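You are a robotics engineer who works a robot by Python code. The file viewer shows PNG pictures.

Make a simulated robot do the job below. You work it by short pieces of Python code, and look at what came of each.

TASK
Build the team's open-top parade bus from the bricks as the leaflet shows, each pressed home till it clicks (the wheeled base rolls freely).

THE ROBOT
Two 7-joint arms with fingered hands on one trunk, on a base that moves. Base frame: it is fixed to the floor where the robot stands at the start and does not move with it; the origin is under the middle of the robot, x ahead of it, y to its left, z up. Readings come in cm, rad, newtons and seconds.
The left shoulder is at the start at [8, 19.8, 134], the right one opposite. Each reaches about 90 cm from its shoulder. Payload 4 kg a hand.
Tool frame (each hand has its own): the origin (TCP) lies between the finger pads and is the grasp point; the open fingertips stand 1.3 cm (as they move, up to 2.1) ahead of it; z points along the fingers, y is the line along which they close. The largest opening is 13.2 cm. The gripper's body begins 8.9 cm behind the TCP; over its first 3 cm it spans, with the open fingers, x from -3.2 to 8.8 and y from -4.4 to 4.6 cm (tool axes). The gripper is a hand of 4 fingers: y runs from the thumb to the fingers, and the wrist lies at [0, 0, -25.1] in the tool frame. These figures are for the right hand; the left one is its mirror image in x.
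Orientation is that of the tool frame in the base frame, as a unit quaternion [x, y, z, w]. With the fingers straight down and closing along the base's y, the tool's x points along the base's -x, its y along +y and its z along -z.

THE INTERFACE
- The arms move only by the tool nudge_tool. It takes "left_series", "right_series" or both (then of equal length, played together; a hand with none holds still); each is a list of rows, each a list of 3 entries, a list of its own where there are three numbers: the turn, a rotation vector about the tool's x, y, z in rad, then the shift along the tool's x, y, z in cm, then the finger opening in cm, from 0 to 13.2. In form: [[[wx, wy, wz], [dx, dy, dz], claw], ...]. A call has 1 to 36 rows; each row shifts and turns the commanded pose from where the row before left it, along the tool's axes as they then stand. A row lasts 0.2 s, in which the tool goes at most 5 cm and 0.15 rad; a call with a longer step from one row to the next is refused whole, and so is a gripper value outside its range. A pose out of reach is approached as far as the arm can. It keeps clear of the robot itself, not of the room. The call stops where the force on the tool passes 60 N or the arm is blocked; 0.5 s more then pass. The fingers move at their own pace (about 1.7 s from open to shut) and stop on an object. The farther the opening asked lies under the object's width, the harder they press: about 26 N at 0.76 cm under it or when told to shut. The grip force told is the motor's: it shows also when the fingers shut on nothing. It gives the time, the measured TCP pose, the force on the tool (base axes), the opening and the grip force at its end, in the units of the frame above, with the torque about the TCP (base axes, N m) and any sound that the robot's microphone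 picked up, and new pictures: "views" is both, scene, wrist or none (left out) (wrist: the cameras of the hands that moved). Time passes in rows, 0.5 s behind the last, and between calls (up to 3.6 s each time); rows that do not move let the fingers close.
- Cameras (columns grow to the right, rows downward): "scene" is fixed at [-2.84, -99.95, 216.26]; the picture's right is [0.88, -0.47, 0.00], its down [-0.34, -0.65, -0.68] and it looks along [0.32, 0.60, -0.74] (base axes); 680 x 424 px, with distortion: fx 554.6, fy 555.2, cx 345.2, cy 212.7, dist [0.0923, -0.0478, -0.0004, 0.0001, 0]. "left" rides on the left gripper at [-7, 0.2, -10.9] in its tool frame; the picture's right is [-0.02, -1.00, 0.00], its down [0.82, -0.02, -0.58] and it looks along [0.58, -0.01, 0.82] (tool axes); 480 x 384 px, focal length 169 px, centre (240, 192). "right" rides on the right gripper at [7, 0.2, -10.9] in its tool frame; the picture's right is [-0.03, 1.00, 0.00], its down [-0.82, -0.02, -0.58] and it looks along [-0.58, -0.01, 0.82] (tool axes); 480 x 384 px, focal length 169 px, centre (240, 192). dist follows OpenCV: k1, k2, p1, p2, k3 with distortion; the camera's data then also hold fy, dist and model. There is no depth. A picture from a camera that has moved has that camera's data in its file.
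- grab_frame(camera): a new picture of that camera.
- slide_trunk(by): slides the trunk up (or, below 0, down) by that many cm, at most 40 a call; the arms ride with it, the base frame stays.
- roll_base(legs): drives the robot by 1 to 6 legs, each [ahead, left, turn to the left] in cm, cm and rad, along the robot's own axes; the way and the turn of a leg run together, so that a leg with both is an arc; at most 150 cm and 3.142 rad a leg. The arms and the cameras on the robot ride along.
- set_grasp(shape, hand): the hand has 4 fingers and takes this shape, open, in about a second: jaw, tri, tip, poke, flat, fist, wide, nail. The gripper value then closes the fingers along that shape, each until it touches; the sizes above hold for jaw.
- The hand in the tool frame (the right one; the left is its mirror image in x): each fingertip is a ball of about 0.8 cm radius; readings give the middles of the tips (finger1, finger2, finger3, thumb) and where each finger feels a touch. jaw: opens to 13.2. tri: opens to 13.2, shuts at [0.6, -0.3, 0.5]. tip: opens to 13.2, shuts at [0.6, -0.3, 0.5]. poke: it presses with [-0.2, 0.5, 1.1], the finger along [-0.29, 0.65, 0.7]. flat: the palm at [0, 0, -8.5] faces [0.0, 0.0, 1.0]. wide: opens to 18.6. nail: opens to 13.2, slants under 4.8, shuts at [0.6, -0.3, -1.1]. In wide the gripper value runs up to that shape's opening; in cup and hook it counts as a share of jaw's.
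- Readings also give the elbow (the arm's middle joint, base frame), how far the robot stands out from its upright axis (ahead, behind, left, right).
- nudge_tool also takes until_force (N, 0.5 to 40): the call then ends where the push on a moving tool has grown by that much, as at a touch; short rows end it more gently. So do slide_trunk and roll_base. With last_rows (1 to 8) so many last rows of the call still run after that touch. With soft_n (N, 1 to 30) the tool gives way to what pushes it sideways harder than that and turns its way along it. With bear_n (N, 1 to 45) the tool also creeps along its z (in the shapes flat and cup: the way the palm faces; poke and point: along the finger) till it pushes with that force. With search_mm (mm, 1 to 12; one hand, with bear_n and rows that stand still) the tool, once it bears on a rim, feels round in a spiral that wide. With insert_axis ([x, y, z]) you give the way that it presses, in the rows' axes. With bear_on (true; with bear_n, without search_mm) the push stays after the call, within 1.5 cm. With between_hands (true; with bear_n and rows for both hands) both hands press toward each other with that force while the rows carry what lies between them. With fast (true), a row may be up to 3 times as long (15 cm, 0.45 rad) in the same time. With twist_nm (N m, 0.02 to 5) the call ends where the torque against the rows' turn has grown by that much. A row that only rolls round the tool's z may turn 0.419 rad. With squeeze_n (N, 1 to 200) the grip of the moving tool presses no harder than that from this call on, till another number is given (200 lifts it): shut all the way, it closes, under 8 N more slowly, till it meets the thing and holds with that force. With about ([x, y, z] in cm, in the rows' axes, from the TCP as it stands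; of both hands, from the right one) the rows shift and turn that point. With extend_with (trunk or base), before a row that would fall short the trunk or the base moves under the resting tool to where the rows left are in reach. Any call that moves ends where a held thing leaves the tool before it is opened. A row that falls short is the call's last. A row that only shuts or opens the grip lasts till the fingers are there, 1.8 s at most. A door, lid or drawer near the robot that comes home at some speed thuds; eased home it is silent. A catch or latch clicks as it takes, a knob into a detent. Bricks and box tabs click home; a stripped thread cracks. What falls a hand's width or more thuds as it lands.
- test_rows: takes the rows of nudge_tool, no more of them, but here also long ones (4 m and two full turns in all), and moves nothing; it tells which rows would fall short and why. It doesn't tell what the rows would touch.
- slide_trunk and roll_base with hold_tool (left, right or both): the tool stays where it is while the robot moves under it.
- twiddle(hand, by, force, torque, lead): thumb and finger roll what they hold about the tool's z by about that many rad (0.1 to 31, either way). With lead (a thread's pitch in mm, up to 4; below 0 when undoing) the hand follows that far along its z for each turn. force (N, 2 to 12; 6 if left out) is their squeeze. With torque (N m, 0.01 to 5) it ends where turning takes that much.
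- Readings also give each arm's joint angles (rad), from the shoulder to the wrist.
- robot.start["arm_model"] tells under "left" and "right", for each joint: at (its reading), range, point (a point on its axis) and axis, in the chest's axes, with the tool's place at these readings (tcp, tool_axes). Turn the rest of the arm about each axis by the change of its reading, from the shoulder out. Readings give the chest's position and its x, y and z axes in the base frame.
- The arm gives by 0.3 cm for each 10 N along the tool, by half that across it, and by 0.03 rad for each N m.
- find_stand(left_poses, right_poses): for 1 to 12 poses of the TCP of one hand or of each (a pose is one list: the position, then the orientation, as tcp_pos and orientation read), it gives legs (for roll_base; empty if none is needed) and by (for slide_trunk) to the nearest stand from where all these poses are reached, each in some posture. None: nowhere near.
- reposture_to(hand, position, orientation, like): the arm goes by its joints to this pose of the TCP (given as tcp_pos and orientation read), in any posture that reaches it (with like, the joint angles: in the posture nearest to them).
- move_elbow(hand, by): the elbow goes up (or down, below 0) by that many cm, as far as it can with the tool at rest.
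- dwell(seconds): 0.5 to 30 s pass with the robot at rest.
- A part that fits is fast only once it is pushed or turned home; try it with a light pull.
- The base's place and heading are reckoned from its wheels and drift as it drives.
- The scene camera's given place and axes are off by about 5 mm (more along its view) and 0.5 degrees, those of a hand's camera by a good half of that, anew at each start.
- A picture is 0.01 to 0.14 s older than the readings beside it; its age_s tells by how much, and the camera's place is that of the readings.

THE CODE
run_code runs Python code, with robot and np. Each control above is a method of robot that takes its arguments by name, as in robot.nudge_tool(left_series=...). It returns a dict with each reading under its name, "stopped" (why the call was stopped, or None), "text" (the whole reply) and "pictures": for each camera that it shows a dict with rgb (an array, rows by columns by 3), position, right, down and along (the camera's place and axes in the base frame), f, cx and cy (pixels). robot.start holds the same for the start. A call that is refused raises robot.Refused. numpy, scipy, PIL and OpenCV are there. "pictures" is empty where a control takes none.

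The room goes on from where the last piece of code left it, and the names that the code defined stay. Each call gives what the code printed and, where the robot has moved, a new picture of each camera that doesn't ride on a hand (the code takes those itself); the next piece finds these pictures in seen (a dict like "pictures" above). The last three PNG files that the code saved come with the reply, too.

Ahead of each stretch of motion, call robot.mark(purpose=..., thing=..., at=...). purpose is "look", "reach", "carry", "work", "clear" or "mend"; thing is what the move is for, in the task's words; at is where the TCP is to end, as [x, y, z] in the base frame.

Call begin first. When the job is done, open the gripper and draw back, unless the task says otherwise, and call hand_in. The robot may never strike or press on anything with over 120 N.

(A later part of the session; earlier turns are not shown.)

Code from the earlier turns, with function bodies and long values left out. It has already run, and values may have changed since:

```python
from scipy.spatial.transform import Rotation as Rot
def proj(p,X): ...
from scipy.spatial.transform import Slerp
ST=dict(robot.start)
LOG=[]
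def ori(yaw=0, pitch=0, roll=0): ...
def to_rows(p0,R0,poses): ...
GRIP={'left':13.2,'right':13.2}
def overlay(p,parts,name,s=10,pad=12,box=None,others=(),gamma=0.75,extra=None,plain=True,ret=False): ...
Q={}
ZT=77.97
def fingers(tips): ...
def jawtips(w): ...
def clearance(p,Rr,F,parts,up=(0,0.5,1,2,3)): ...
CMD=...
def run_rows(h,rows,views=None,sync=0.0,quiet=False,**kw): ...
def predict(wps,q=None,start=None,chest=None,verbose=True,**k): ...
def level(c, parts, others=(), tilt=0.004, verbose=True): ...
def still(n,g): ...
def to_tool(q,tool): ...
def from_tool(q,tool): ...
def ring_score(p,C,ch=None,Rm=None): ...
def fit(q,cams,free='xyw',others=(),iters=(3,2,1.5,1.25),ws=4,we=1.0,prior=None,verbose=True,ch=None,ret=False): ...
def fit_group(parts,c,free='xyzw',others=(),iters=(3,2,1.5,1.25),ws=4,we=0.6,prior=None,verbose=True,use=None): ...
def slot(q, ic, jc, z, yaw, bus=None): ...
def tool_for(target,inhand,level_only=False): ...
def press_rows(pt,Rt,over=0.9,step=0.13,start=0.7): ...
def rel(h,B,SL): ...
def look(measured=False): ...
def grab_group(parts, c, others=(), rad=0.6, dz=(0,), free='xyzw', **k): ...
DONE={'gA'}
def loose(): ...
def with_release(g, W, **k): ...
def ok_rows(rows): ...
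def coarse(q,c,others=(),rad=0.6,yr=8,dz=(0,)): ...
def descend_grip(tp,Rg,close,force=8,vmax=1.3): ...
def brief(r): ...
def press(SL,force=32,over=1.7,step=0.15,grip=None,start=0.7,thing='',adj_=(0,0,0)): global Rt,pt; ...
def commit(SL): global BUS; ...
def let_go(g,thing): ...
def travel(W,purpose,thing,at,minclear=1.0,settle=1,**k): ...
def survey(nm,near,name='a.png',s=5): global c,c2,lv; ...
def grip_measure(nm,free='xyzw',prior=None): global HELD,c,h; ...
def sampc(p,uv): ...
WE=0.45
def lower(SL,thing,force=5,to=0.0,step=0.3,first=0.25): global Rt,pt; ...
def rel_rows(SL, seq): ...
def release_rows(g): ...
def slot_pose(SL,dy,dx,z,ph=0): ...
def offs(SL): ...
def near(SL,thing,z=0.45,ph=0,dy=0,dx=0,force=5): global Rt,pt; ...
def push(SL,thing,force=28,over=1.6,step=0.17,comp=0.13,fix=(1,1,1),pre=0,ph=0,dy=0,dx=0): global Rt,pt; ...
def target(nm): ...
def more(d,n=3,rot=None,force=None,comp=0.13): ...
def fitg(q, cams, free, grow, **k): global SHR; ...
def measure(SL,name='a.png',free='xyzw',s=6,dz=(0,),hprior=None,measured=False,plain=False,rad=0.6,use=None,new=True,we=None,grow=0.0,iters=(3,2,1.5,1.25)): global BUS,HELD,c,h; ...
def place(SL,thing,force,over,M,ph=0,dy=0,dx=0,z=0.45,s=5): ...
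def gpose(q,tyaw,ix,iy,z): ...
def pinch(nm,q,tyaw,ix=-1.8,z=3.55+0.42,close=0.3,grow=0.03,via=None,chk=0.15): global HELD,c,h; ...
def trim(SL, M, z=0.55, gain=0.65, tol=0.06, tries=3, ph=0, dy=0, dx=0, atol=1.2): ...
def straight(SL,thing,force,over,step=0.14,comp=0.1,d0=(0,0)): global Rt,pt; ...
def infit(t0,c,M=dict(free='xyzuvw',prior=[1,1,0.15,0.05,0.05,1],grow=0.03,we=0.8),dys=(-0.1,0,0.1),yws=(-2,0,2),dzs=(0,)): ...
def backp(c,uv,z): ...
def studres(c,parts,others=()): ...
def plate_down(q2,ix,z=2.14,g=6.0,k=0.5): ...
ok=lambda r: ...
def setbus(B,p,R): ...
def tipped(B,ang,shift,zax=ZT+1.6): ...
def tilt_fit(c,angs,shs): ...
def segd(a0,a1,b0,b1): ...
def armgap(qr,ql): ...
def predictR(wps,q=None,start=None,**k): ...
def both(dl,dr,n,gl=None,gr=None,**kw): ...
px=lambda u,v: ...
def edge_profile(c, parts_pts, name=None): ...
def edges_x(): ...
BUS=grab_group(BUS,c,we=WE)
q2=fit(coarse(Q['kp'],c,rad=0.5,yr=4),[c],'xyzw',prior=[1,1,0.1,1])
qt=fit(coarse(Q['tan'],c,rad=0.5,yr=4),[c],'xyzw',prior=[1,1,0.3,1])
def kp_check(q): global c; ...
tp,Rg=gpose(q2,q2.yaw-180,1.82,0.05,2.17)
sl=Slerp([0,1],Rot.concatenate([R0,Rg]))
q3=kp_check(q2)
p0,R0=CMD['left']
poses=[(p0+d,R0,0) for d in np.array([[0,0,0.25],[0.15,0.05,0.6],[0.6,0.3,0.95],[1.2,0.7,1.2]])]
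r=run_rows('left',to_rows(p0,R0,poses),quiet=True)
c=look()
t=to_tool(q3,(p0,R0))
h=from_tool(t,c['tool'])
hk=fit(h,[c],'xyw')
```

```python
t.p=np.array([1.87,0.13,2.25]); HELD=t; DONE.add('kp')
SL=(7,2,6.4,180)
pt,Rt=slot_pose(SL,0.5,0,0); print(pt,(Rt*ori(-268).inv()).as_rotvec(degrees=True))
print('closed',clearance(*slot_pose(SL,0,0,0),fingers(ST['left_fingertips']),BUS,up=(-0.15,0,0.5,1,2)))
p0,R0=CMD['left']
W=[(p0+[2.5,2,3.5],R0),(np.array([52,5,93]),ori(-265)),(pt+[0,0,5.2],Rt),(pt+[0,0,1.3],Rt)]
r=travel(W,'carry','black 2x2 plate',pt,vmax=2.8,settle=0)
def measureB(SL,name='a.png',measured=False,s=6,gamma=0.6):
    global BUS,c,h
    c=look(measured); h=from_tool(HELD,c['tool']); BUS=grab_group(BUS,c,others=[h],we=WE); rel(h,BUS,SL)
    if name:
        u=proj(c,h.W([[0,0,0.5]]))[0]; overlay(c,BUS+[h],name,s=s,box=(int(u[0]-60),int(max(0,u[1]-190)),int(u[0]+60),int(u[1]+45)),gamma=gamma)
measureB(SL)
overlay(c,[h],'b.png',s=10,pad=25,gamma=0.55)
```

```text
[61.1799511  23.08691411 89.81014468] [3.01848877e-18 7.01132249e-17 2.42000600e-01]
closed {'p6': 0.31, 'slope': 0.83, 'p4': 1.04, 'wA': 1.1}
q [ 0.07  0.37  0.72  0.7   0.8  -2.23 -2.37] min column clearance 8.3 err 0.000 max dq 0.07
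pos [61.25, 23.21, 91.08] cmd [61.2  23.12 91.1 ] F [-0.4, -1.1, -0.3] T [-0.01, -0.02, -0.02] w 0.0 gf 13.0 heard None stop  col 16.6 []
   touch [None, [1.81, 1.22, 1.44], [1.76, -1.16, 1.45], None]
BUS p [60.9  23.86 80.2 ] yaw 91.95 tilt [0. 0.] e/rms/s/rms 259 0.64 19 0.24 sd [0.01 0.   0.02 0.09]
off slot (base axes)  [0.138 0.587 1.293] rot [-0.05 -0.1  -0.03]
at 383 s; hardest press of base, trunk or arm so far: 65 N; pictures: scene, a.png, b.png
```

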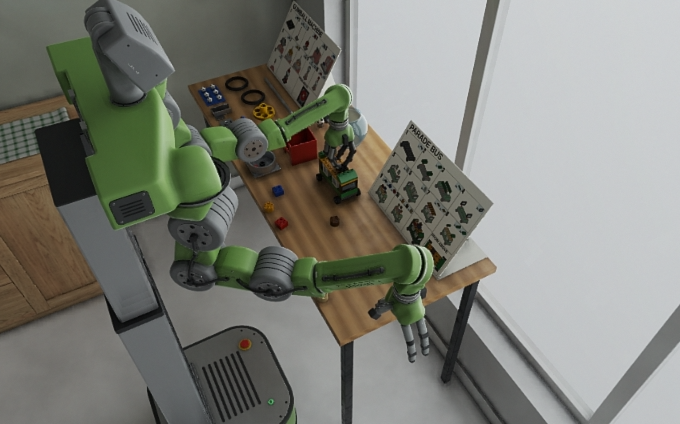

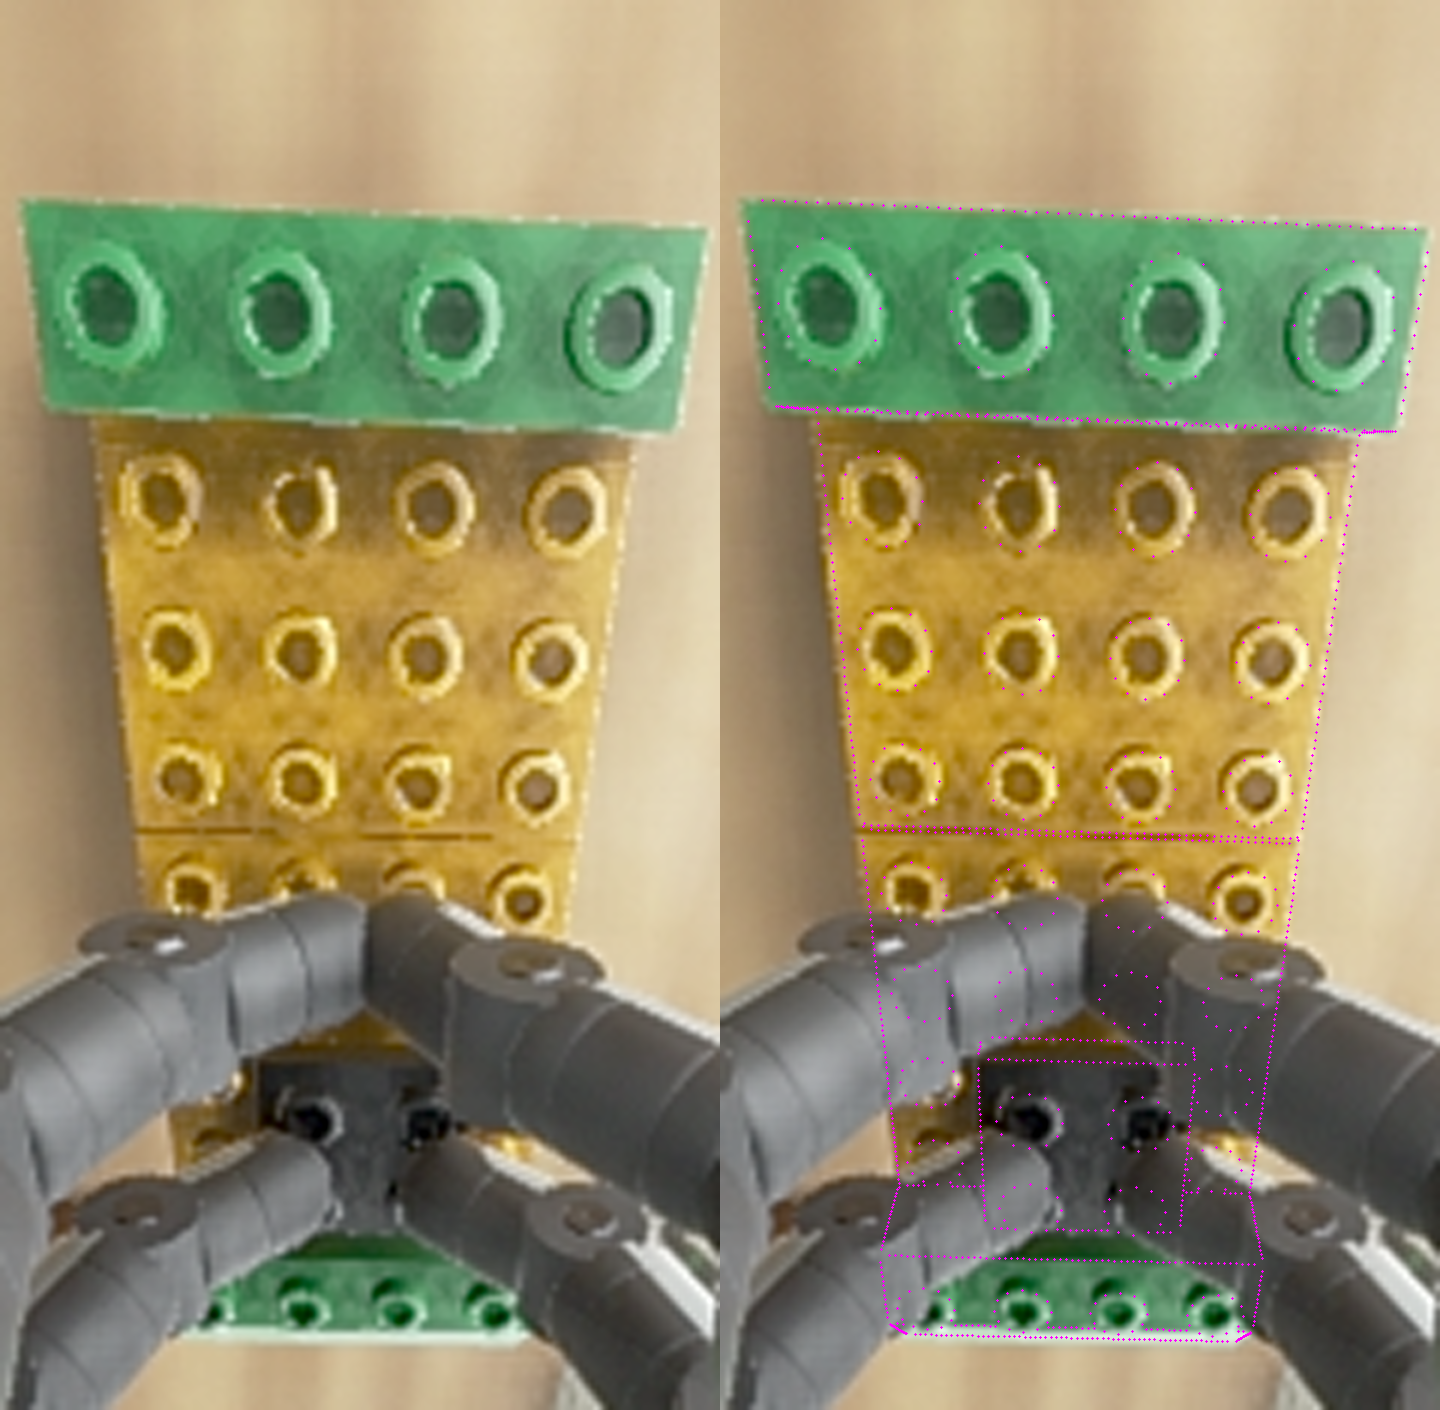

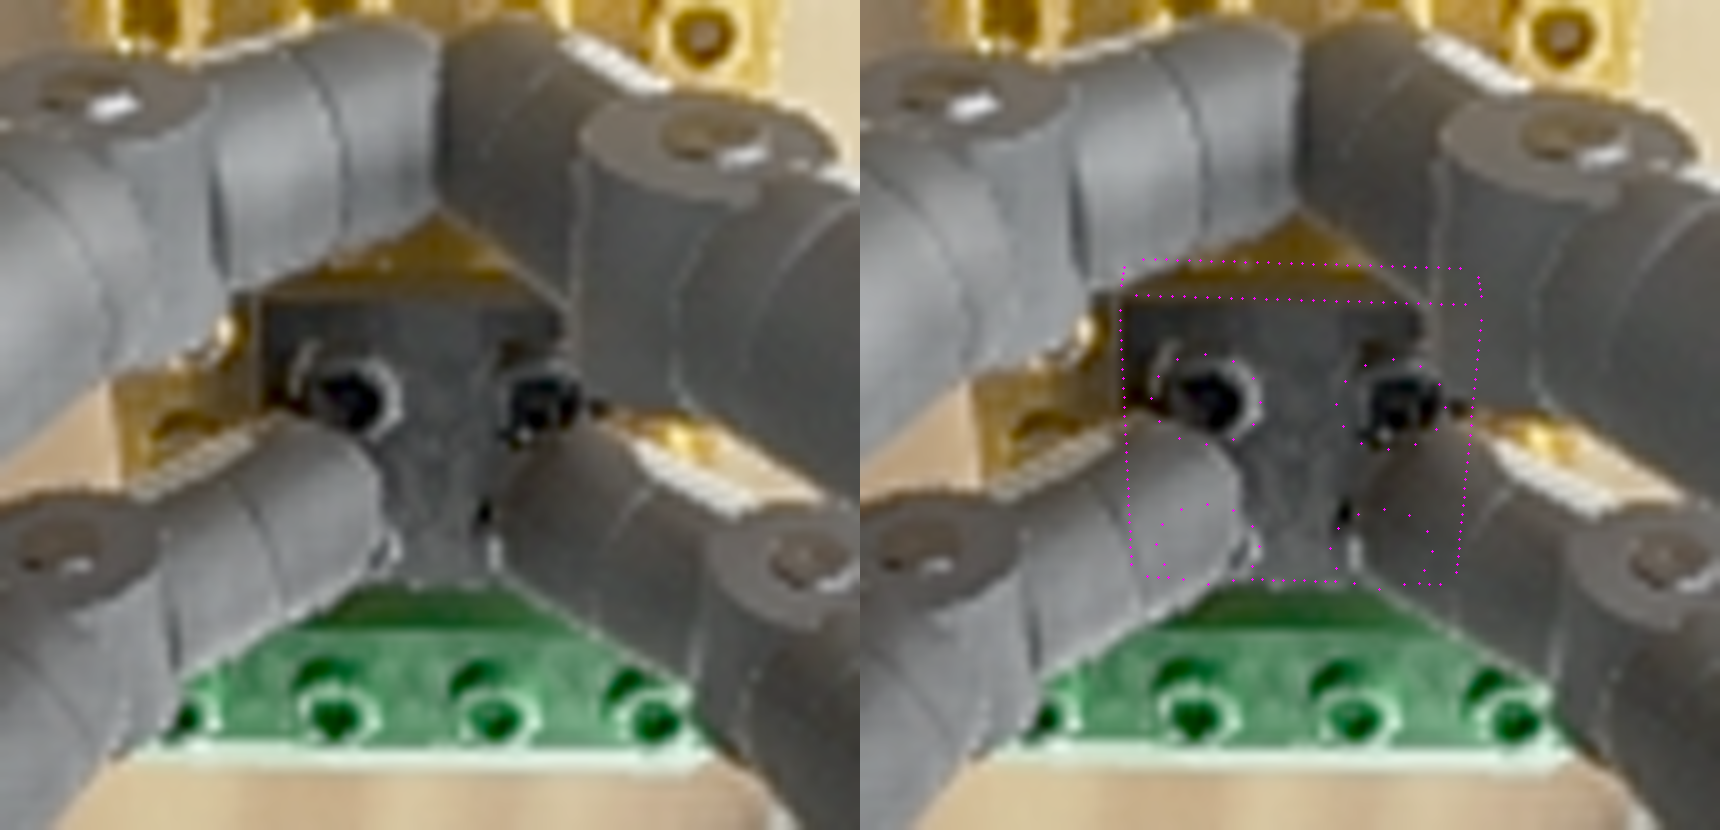

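```python
HELD.p=np.array([1.87,0.075,2.25]); h=from_tool(HELD,c['tool'])
r=near(SL,'black 2x2 plate',z=0.62,dy=0.1,dx=0.0,force=3)
measureB(SL)
```

```text
pos [61.1, 22.7, 90.41] cmd [61.01 22.63 90.43] F [0.4, -1.1, 0.4] T [0.01, 0.01, -0.01] w 0.0 gf 13.2 heard None stop  col 16.4 []
   touch [None, [1.78, 1.16, 1.39], [1.86, -1.11, 1.38], None]
BUS p [60.846 23.862 80.148] yaw 92.03 tilt [0. 0.] e/rms/s/rms 264 0.61 19 0.27 sd [0.01 0.   0.02 0.08]
off slot (base axes)  [0.047 0.098 0.671] rot [ 0.    0.   -0.08]
at 384 s; hardest press of base, trunk or arm so far: 65 N; pictures: scene, a.png
```

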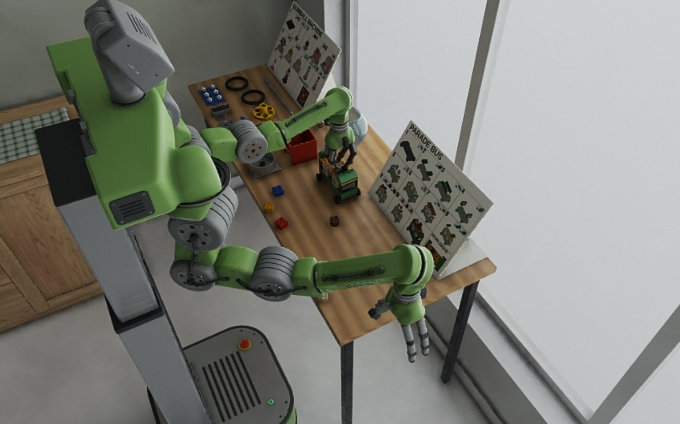

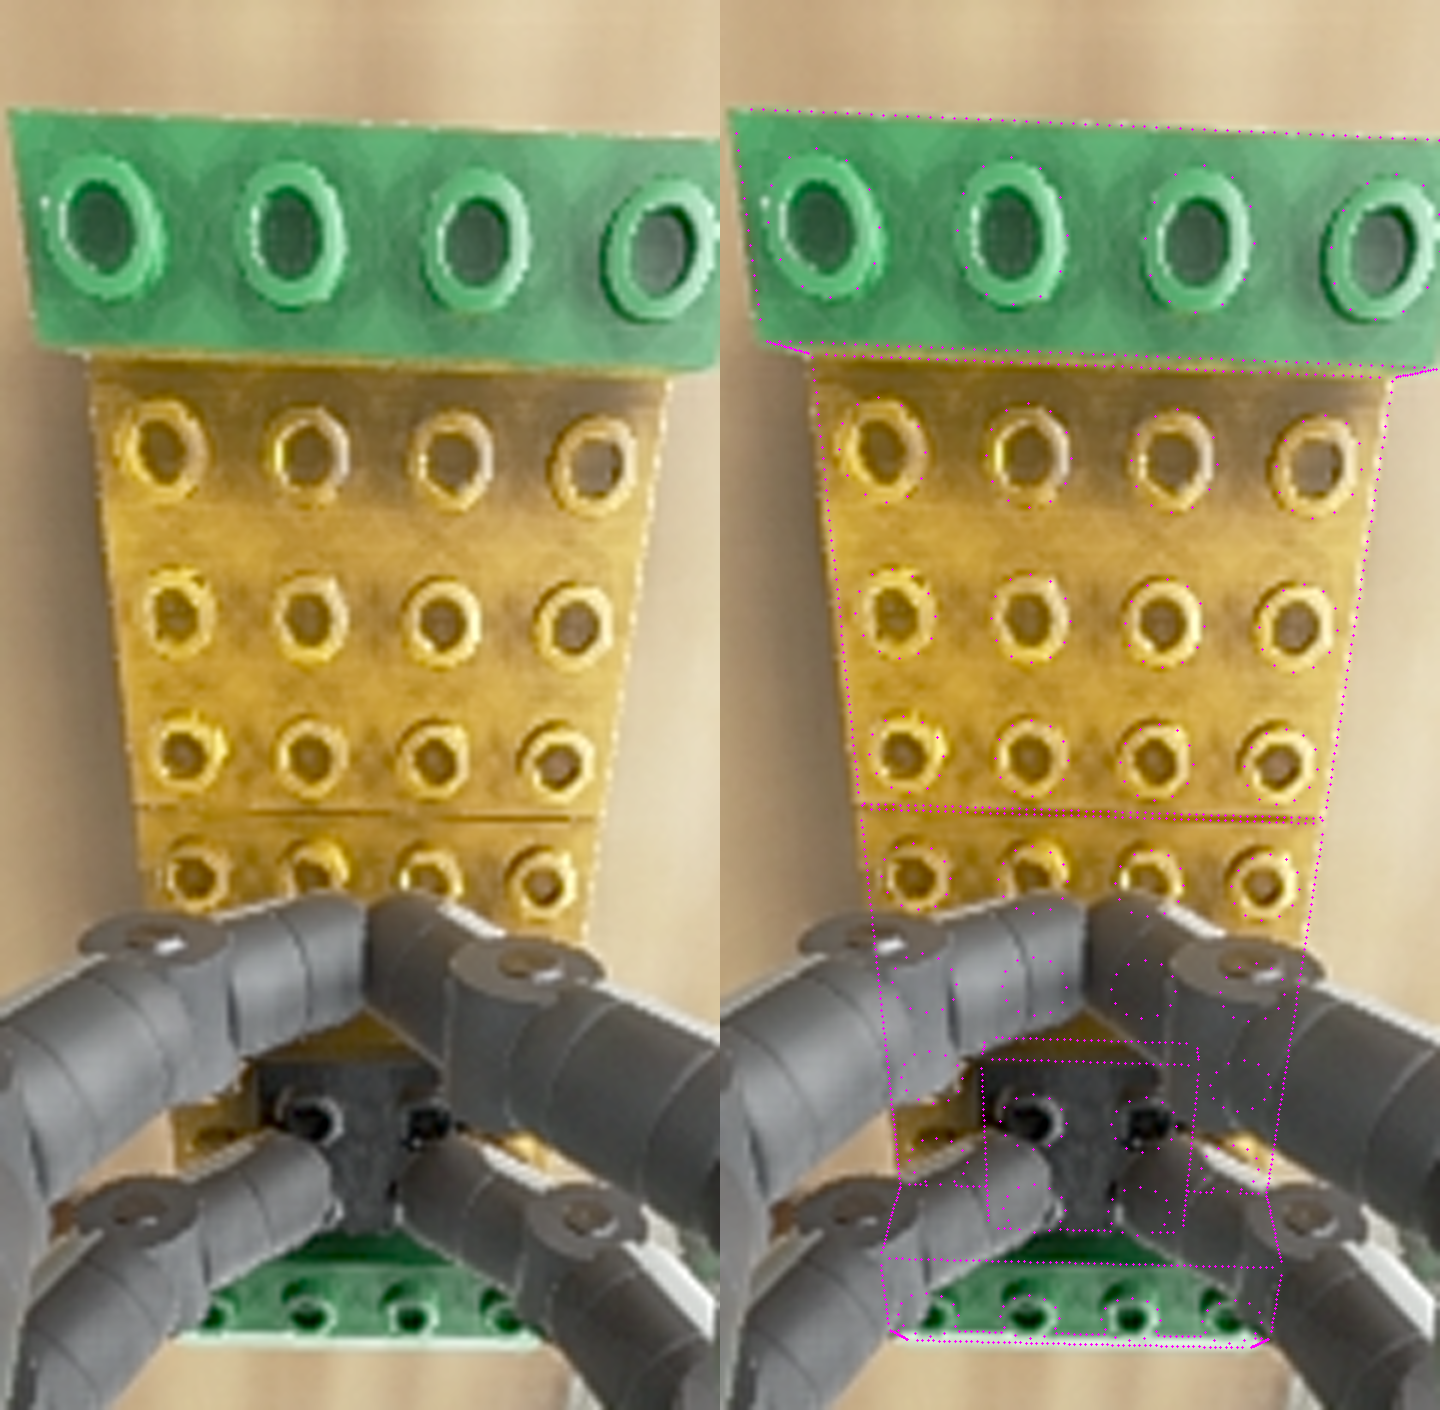

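```python
rows=rel_rows(SL,[(0.02,0.0,0.62,0),(-0.05,-0.01,0.57,0)])
r=run_rows('left',rows,quiet=True); brief(r)
measureB(SL,name=None)
overlay(c,[h,BUS[-1]],'b.png',s=10,pad=10,gamma=0.55)
```

```text
pos [60.97, 22.49, 90.36] cmd [60.95 22.49 90.33] F [-0.3, -0.1, 0.9] T [0.01, 0.01, -0.01] w 0.0 gf 12.9 heard None stop  col 16.3 []
   touch [None, [1.93, 1.25, 1.37], [1.8, -1.12, 1.37], None]
BUS p [60.838 23.87  80.219] yaw 92.12 tilt [0. 0.] e/rms/s/rms 260 0.59 19 0.33 sd [0.01 0.   0.02 0.07]
off slot (base axes)  [-0.006 -0.059  0.5  ] rot [ 0.  -0.  -0.1]
at 384 s; hardest press of base, trunk or arm so far: 65 N; pictures: scene, b.png
```

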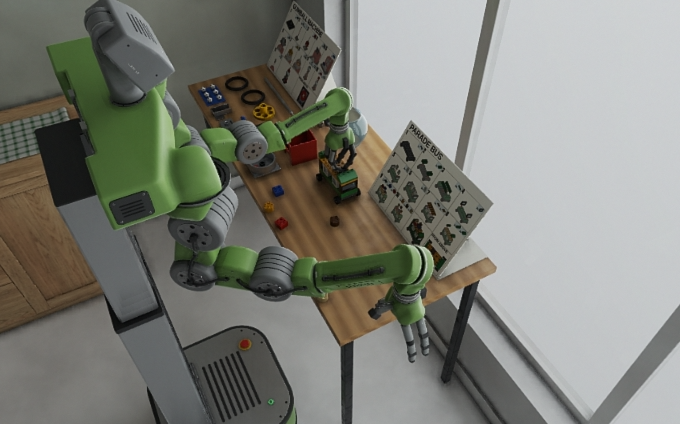

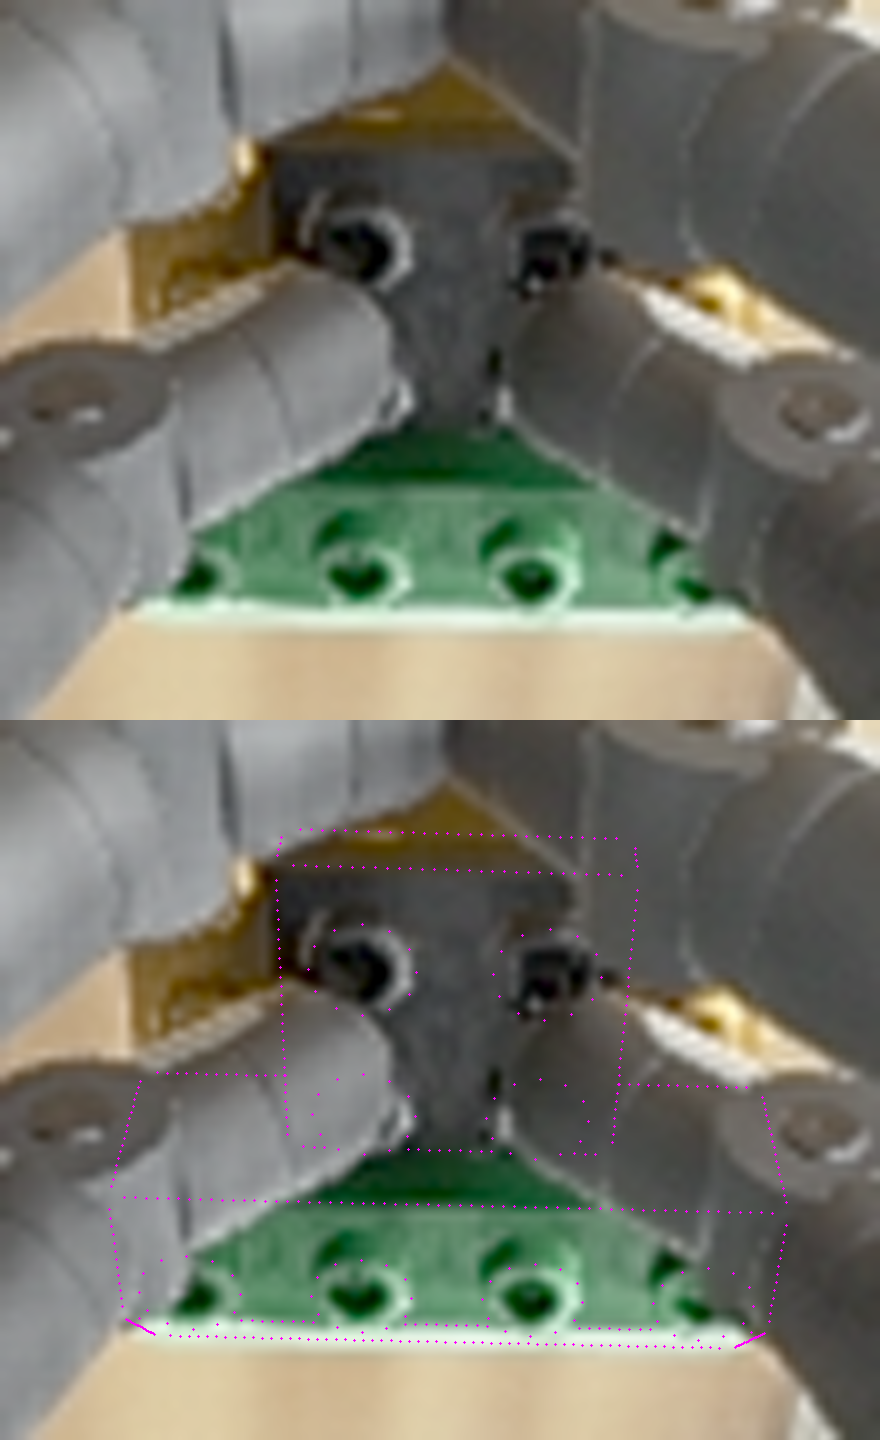

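```python
r=straight(SL,'black 2x2 plate',force=22,over=1.35,step=0.15,comp=0.24,d0=(0,0))
HELD.p=HELD.p+[0,0,-0.18]
measureB(SL,name=None,measured=True)
overlay(c,[h,BUS[-1]],'b.png',s=10,pad=10,gamma=0.55)
```

```text
seat z 89.83
pos [60.99, 22.51, 89.6] cmd [60.6  22.47 88.48] F [-0.2, -0.6, 20.2] T [-0.33, 0.04, -0.02] w 0.02 gf 12.4 heard click stop  col 16.4 []
   touch [None, [1.74, 1.09, 1.45], [1.92, -1.1, 1.43], None]
BUS p [60.934 23.849 80.13 ] yaw 91.96 tilt [0. 0.] e/rms/s/rms 271 0.57 21 0.35 sd [0.   0.   0.01 0.05]
off slot (base axes)  [-0.042 -0.023  0.049] rot [-0.27 -0.45 -0.11]
at 387 s; hardest press of base, trunk or arm so far: 65 N; pictures: scene, b.png
```

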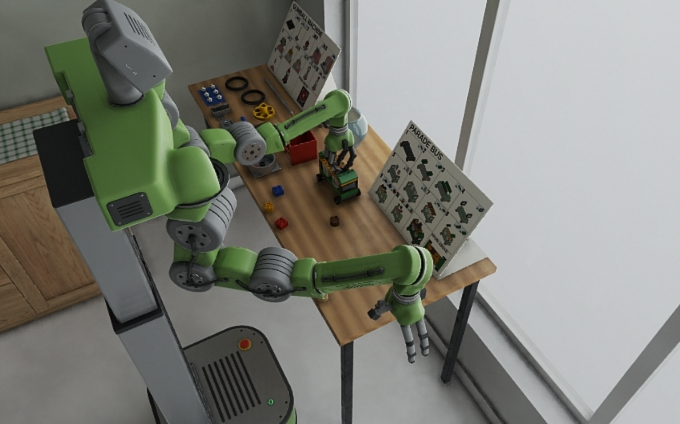

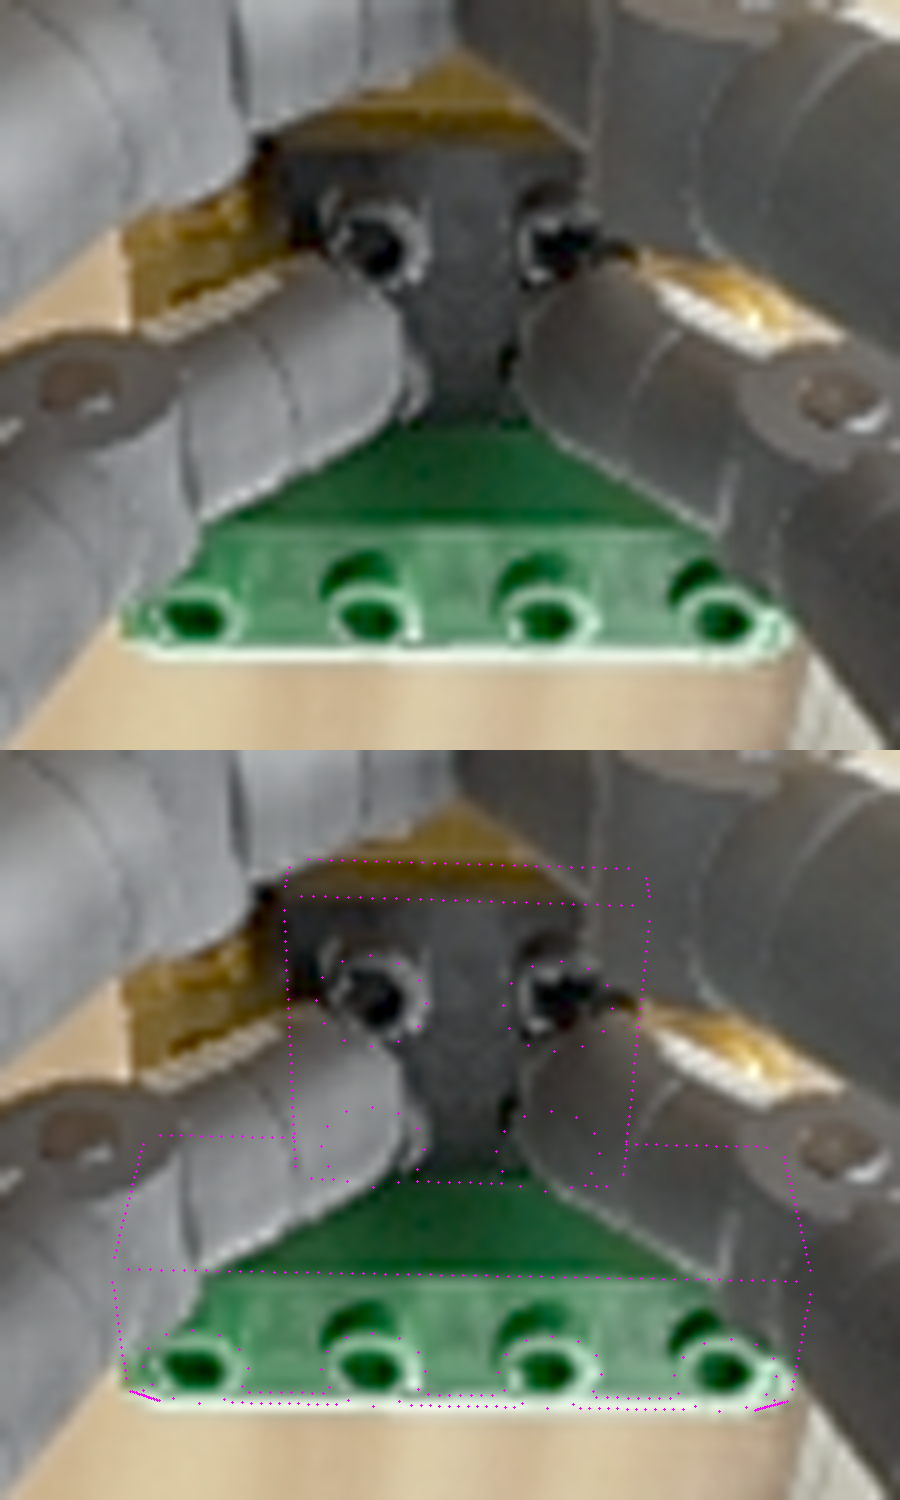

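```python
commit(SL)
robot.mark(purpose='clear',thing='black 2x2 plate',at=[60.95,22.5,89.8])
p0,R0=CMD['left']; p1=np.array([60.93,22.49,89.72])
rows=to_rows(p0,R0,[(p0+(p1-p0)*s_,R0,0) for s_ in (0.5,1)])+still(1,2.8)
r=run_rows('left',rows,quiet=True,squeeze_n=200); brief(r)
c=look(True); BUS=grab_group(BUS,c,we=WE); studres(c,BUS[-1:]); overlay(c,BUS[-2:],'b.png',s=8,gamma=0.6)
def pinch_tips(w,free=0.55): a=w/2+0.5; return [[-1.8,a,0.45],[1.8,free,0.1],[1.8,-free,0.1],[-1.85,-a,0.45]]
def fake(nm,SL_,ty,z=2.1):
    t=slot(Q[nm],*SL_); Rg=ori(ty); return t,t.p-Rg.apply([-1.8,0.05,0])+[0,0,z],Rg
tr,pp,Rg=fake('red',(2,1,6.4,0),-268); print('red closed',clearance(pp,Rg,fingers(pinch_tips(3.2)),BUS,up=(-0.1,0,0.5,1,2)),'open',clearance(pp,Rg,fingers(jawtips(3.9)),BUS,up=(0,0.5,1,2)))
tb,pp,Rg=fake('blue',(4,3,6.4,0),-178); print('blue closed',clearance(pp,Rg,fingers(pinch_tips(3.2)),BUS+[tr],up=(-0.1,0,0.5,1,2)),'open',clearance(pp,Rg,fingers(jawtips(3.9)),BUS+[tr],up=(0,0.5,1,2)))
p0,R0=CMD['left']
for nm,ty in (('red',Q['red'].yaw-270),):
    tp,Rg=gpose(Q[nm],ty,-1.8,0.03,2.2); print(nm,tp,clearance(tp,Rg,fingers(jawtips(4.4)),loose()))
    W=[(p0+[0,0,2.6],R0),(np.array([50,19,90]),ori(-262)),(tp+[0.5,0,5],Rg),(tp+[0,0,2.8],Rg),(tp,Rg)]; q_,mn=predict(W)
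    W=[(tp+[0.5,0.2,4],Rg),(np.array([50,22,92]),ori(-262)),(np.array([59,26.5,92]),ori(-268))]; predict(W,q=q_,start=(tp,Rg))
```

```text
pos [61.04, 22.56, 89.65] cmd [60.93 22.49 89.72] F [-0.8, -0.7, -0.2] T [-0.02, 0.01, 0.0] w 2.92 gf 0.0 heard None stop  col 16.3 []
BUS p [60.928 23.921 80.13 ] yaw 91.87 tilt [0. 0.] e/rms/s/rms 332 0.57 29 0.25 sd [0.   0.   0.01 0.04]
   kp i 6.5 j 1.5 dx,dy [-0.012 -0.021] w 0.90
   kp i 6.5 j 2.5 dx,dy [-0.004  0.008] w 0.91
   kp i 7.5 j 1.5 dx,dy [-0.027  0.004] w 0.93
   kp i 7.5 j 2.5 dx,dy [0.019 0.004] w 0.95
red closed {'p4': 0.34, 'p6': 0.65, 'l4': 0.74, 'wD': 1.21} open {'p6': 0.29, 'p4': 0.36, 'l4': 0.79, 'wB': 1.18}
blue closed {'p4': 0.34, 'p6': 0.37, 'kp': 0.67, 'red': 0.74} open {'kp': 0.22, 'p6': 0.34, 'p4': 0.36, 'red': 0.79}
red [36.8708759  15.17601523 80.17      ] {'red': 0.57, 'oran': 6.38}
q [-0.16 -0.69  1.04  1.31  0.69 -2.04 -2.01] min column clearance 2.3 err 0.000 max dq 0.17
q [ 0.13  0.25  0.86  0.71  0.84 -2.29 -2.4 ] min column clearance 2.1 err 0.000 max dq 0.18
at 389 s; hardest press of base, trunk or arm so far: 65 N; pictures: scene, b.png
```

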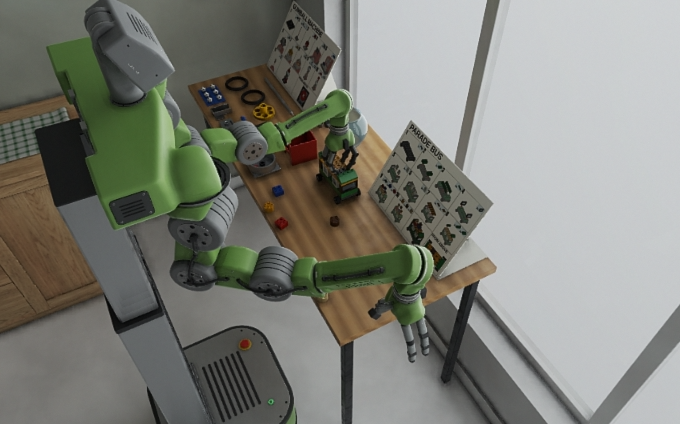

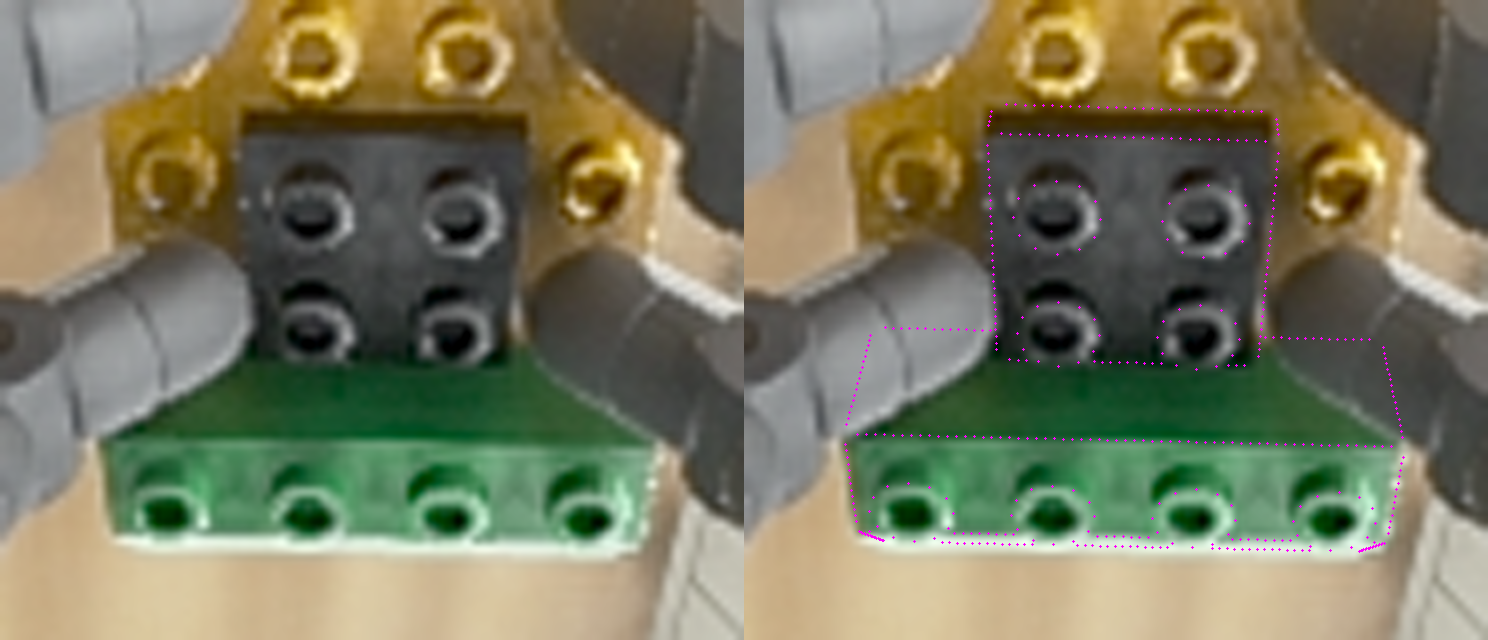

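```python
hov=tp+[0,0,2.7]
W=[(p0+[0,0,2.6],R0),(np.array([52,19.5,90.2]),ori(-263)),(np.array([42,16.3,83.6]),Rg),(hov,Rg)]
r=travel(W,'reach','red 2x2 brick',tp,grip=(4.4,3),vmax=3.2,blend=2.5,minclear=2.0)
c=look(); q2=fit(coarse(Q['red'],c,rad=0.6,yr=6),[c],'xyzw',prior=[1,1,0.15,1]); print(to_tool(q2,c['tool']).p.round(2))
qo=fit(coarse(Q['oran'],c,rad=0.6,yr=10),[c],'xyzw',prior=[1,1,0.15,1]); overlay(c,[q2,qo],'a.png',s=5,pad=20)
```

```text
q [-0.16 -0.73  1.12  1.34  0.74 -2.14 -1.96] min column clearance 2.6 err 0.000 max dq 0.14
pos [37.01, 15.15, 82.75] cmd [36.91 15.17 82.83] F [-0.1, 0.3, 0.3] T [0.01, -0.01, 0.01] w 4.44 gf 0.0 heard None stop  col 3.5 []
red p [36.131 16.965 78.075] yaw 16.63 tilt [0. 0.] grow -0.010 e/rms/s/rms 114 0.27 4 0.23 sd [0.02 0.05 0.13 0.42]
[-1.95  0.26  4.76]
oran p [35.285 25.521 78.215] yaw 17.69 tilt [0. 0.] grow 0.007 e/rms/s/rms 58 0.35 2 0.43 sd [0.01 0.06 0.23 1.01]
at 391 s; hardest press of base, trunk or arm so far: 65 N; pictures: scene, a.png
```

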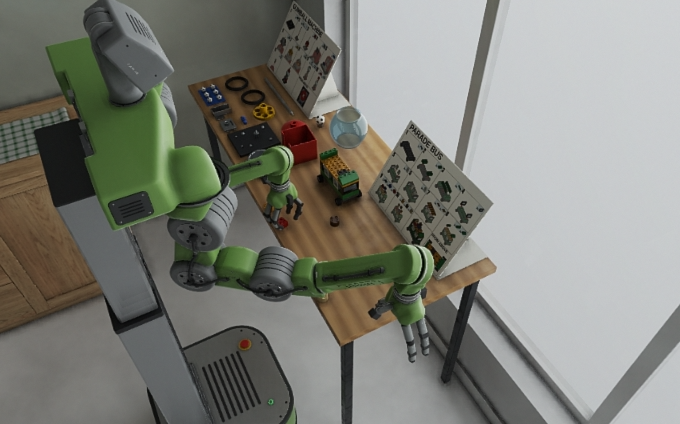

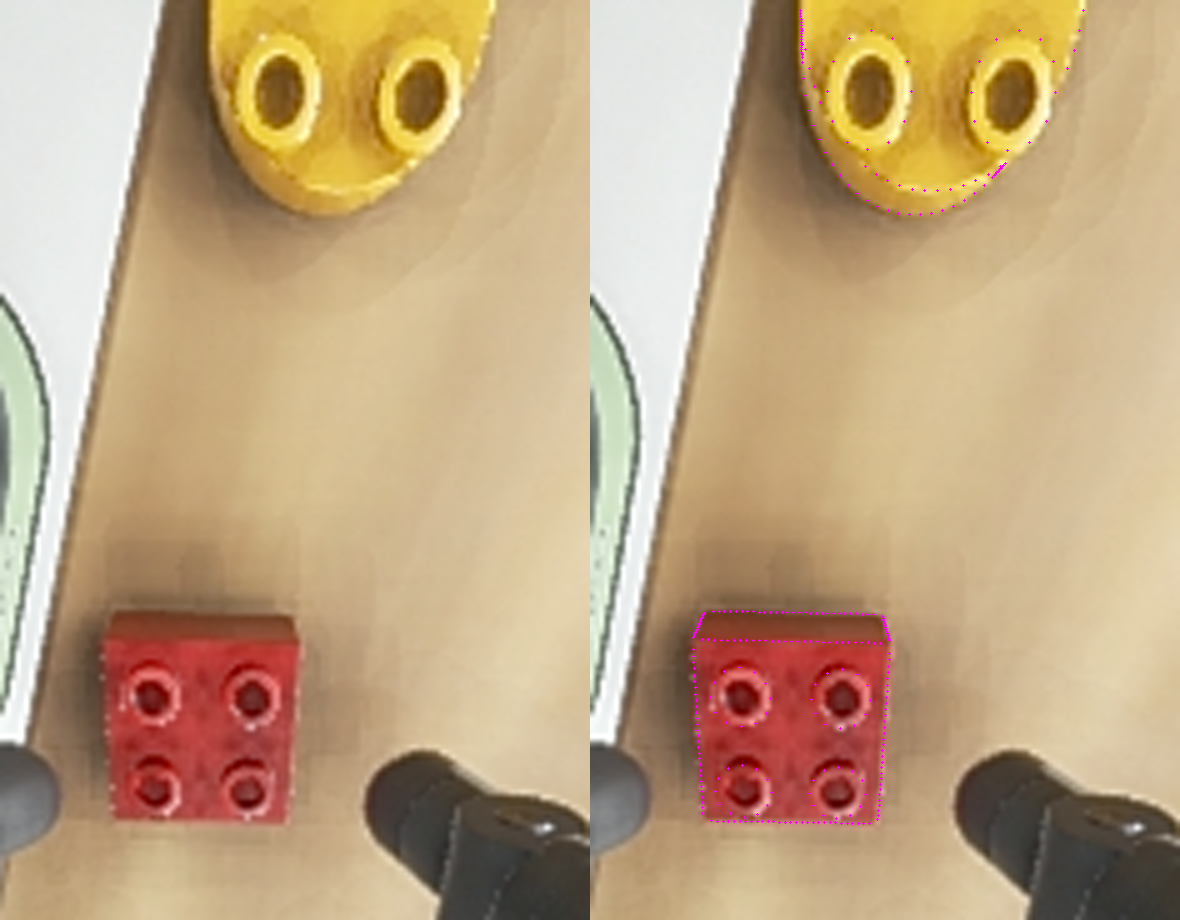

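```python
Q['oran'].p[:2]=qo.p[:2]; Q['oran'].R=qo.R
def side_pinch(nm,q2,ty,z=2.2,we=0.7):
    global c,h,HELD,q3
    tp,Rg=gpose(q2,ty,-1.82,0.04,z); p0,R0=CMD['left']; sl=Slerp([0,1],Rot.concatenate([R0,Rg]))
    poses=[(np.r_[(p0+(tp-p0)*a)[:2],p0[2]+(tp[2]-p0[2])*b],sl(a),GRIP['left']) for a,b in [(0.5,0.12),(1,0.38),(1,0.66),(1,0.88),(1,1)]]
    r=run_rows('left',to_rows(p0,R0,poses),quiet=True,until_force=4); brief(r)
    c=look(); q3=fit(coarse(q2,c,rad=0.3,yr=2),[c],'xyzw',prior=[1,1,0.12,1],we=we); t=to_tool(q3,c['tool']); print('   before closing',t.p.round(2),'table by readings %.2f'%(r['left_tcp_pos'][2]-ZT))
    if r['stopped'] or abs(t.p[1]-0.04)>0.2 or abs(t.p[0]+1.82)>0.2 or not z-0.13<t.p[2]<z+0.13: return False
    r=run_rows('left',still(1,0),quiet=True); brief(r); print(r['left_fingertips'])
    c=look(); t.p[1]=0.07; t.p[2]-=0.08
    h=infit(t,c,M=dict(free='xyzuvw',prior=[1,1,0.06,0.015,0.015,1],grow=0.01,we=we)); HELD=to_tool(h,c['tool']); print('   in hand',HELD.p.round(2)); DONE.add(nm)
    overlay(c,[h],'b.png',s=8,pad=20); return True
print(side_pinch('red',q2,q2.yaw-270))
```

```text
pos [36.7, 15.17, 80.31] cmd [36.69 15.23 80.28] F [0.7, -0.2, 1.1] T [-0.03, 0.02, -0.03] w 4.44 gf 0.0 heard None stop  col 3.3 []
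red p [36.174 16.839 77.909] yaw 16.77 tilt [0. 0.] grow 0.002 e/rms/s/rms 108 0.2 4 0.12 sd [0.02 0.03 0.07 0.34]
   before closing [-1.69  0.03  2.37] table by readings 2.34
False
at 393 s; hardest press of base, trunk or arm so far: 65 N; pictures: scene
```

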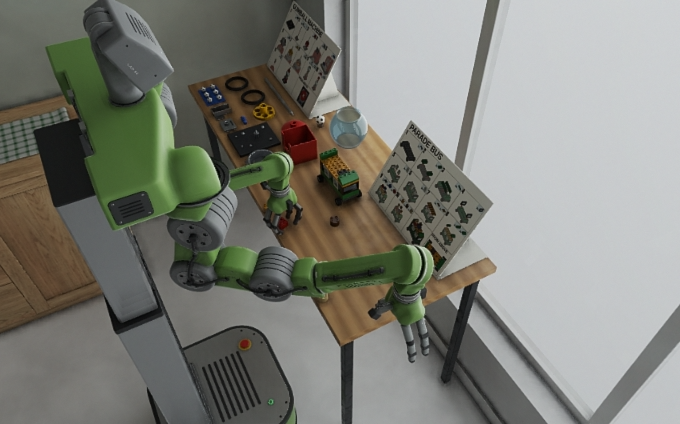

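```python
def finish_pinch(nm,d,we=0.7):
    global c,h,HELD
    t=to_tool(q3,c['tool'])
    r=run_rows('left',[[[0,0,0],[float(x) for x in d],GRIP['left']]]+still(1,0),quiet=True); brief(r); print(r['left_fingertips'])
    c=look(); t.p=t.p-np.array(d); t.p[1]=0.07; t.p[2]-=0.08
    h=infit(t,c,M=dict(free='xyzuvw',prior=[1,1,0.08,0.015,0.015,1],grow=0.01,we=we)); HELD=to_tool(h,c['tool']); print('   in hand',HELD.p.round(2)); DONE.add(nm)
    overlay(c,[h],'b.png',s=8,pad=20)
finish_pinch('red',[0.1,0,0.17])
```

```text
pos [36.74, 15.26, 80.12] cmd [36.72 15.14 80.11] F [0.4, -0.3, 0.2] T [-0.01, 0.0, 0.03] w 2.57 gf 0.1 heard None stop  col 3.4 []
[[-1.78, 2.09, 0.55], [1.74, 1.5, 0.53], [1.85, -1.42, 0.5], [-1.84, -2.54, 0.54]]
red p [36.268 16.781 77.945] yaw 15.91 tilt [3.27 0.91] grow 0.004 e/rms/s/rms 99 0.23 4 0.05 sd [0.03 0.03 0.06 0.52 0.82 0.41]
   in hand [-1.7  -0.04  2.16]
at 395 s; hardest press of base, trunk or arm so far: 65 N; pictures: scene, b.png
```

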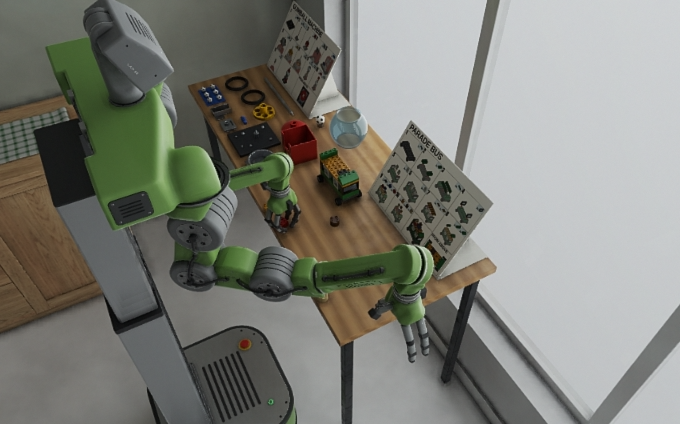

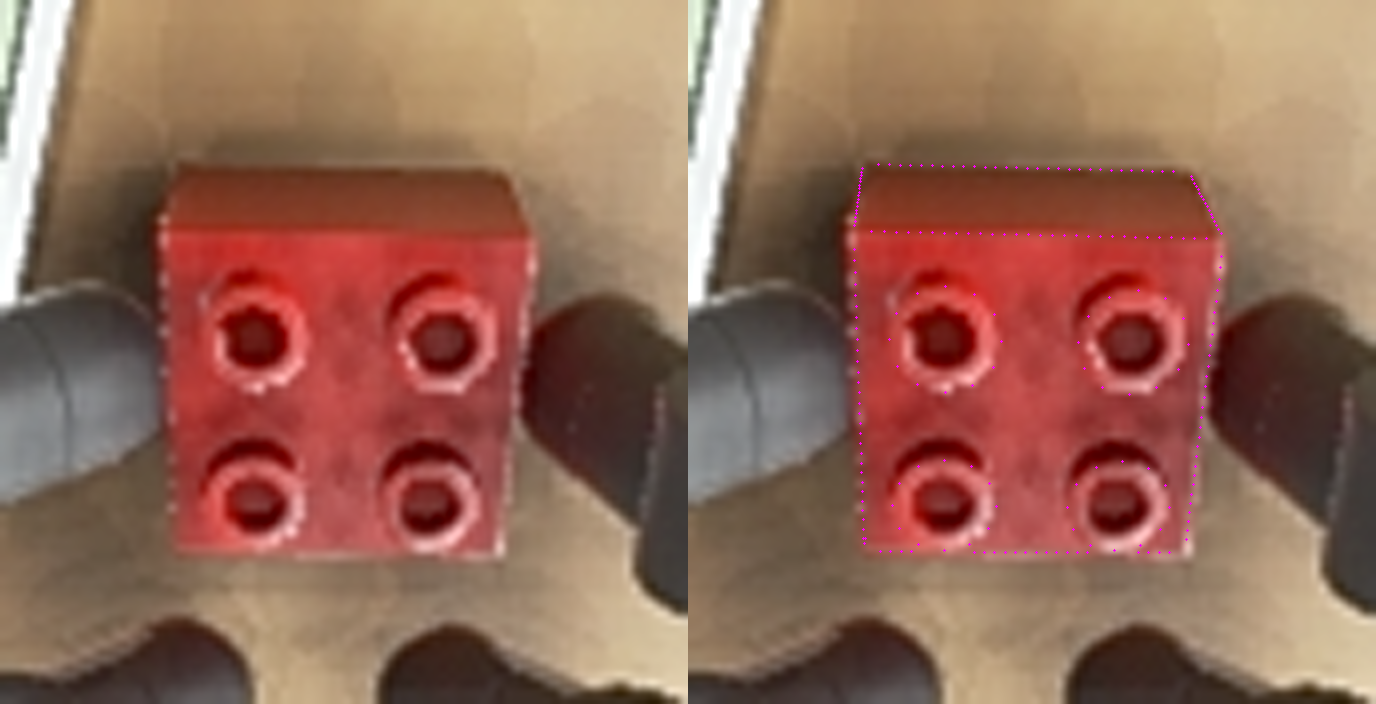

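```python
print(LOG[-1]['text'][:600] if 'text' in LOG[-1] else '')
r=run_rows('left',still(1,0),quiet=True); brief(r); print(r['left_fingertips'])
c=look(); t=to_tool(q3,c['tool']); t.p=np.array([-1.75,0.07,2.1])
h=infit(t,c,M=dict(free='xyzuvw',prior=[1,1,0.08,0.015,0.015,1],grow=0.01,we=0.7)); HELD=to_tool(h,c['tool']); print('   in hand',HELD.p.round(2))
overlay(c,[h],'b.png',s=8,pad=20)
```

```text
t: 394.8
left_tcp_pos: [36.74, 15.26, 80.12]
left_orientation: [0.801, -0.599, 0.002, 0.0]
left_contact_force: [0.4, -0.3, 0.2]
left_torque: [-0.01, 0.0, 0.03]
left_gripper_width: 2.57
left_grasp_force: 0.1
left_shape: jaw
left_fingertips: [[-1.78, 2.09, 0.55], [1.74, 1.5, 0.53], [1.85, -1.42, 0.5], [-1.84, -2.54, 0.54]]
left_joint angles: [-0.154, -0.712, 1.058, 1.314, 0.681, -2.033, -2.021]
left_elbow: [5.82, 19.91, 106.14]
right_tcp_pos: [42.13, -44.99, 100.06]
right_orientation: [-0.003, 1.0, 0.002, 0.0]
right_contact_force: [-0.4, 1.2, 0.8]
right_torque: [0.0, -0.02, -0.03]
right_gripper_
pos [36.74, 15.26, 80.12] cmd [36.72 15.14 80.11] F [-0.8, -0.2, -0.4] T [0.0, 0.01, -0.03] w 1.99 gf 26.1 heard None stop  col 3.4 []
   touch [[-1.71, 1.35, 0.51], None, None, [-1.85, -1.79, 0.52]]
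[[-1.83, 1.93, 0.41], [1.8, 0.54, 0.52], [1.8, -0.47, 0.36], [-1.9, -2.26, 0.5]]
red p [36.274 16.775 78.005] yaw 16.52 tilt [3.85 1.07] grow 0.008 e/rms/s/rms 90 0.17 4 0.17 sd [0.03 0.03 0.06 0.57 0.81 0.47]
   in hand [-1.7  -0.04  2.1 ]
at 395 s; hardest press of base, trunk or arm so far: 65 N; pictures: scene, b.png
```

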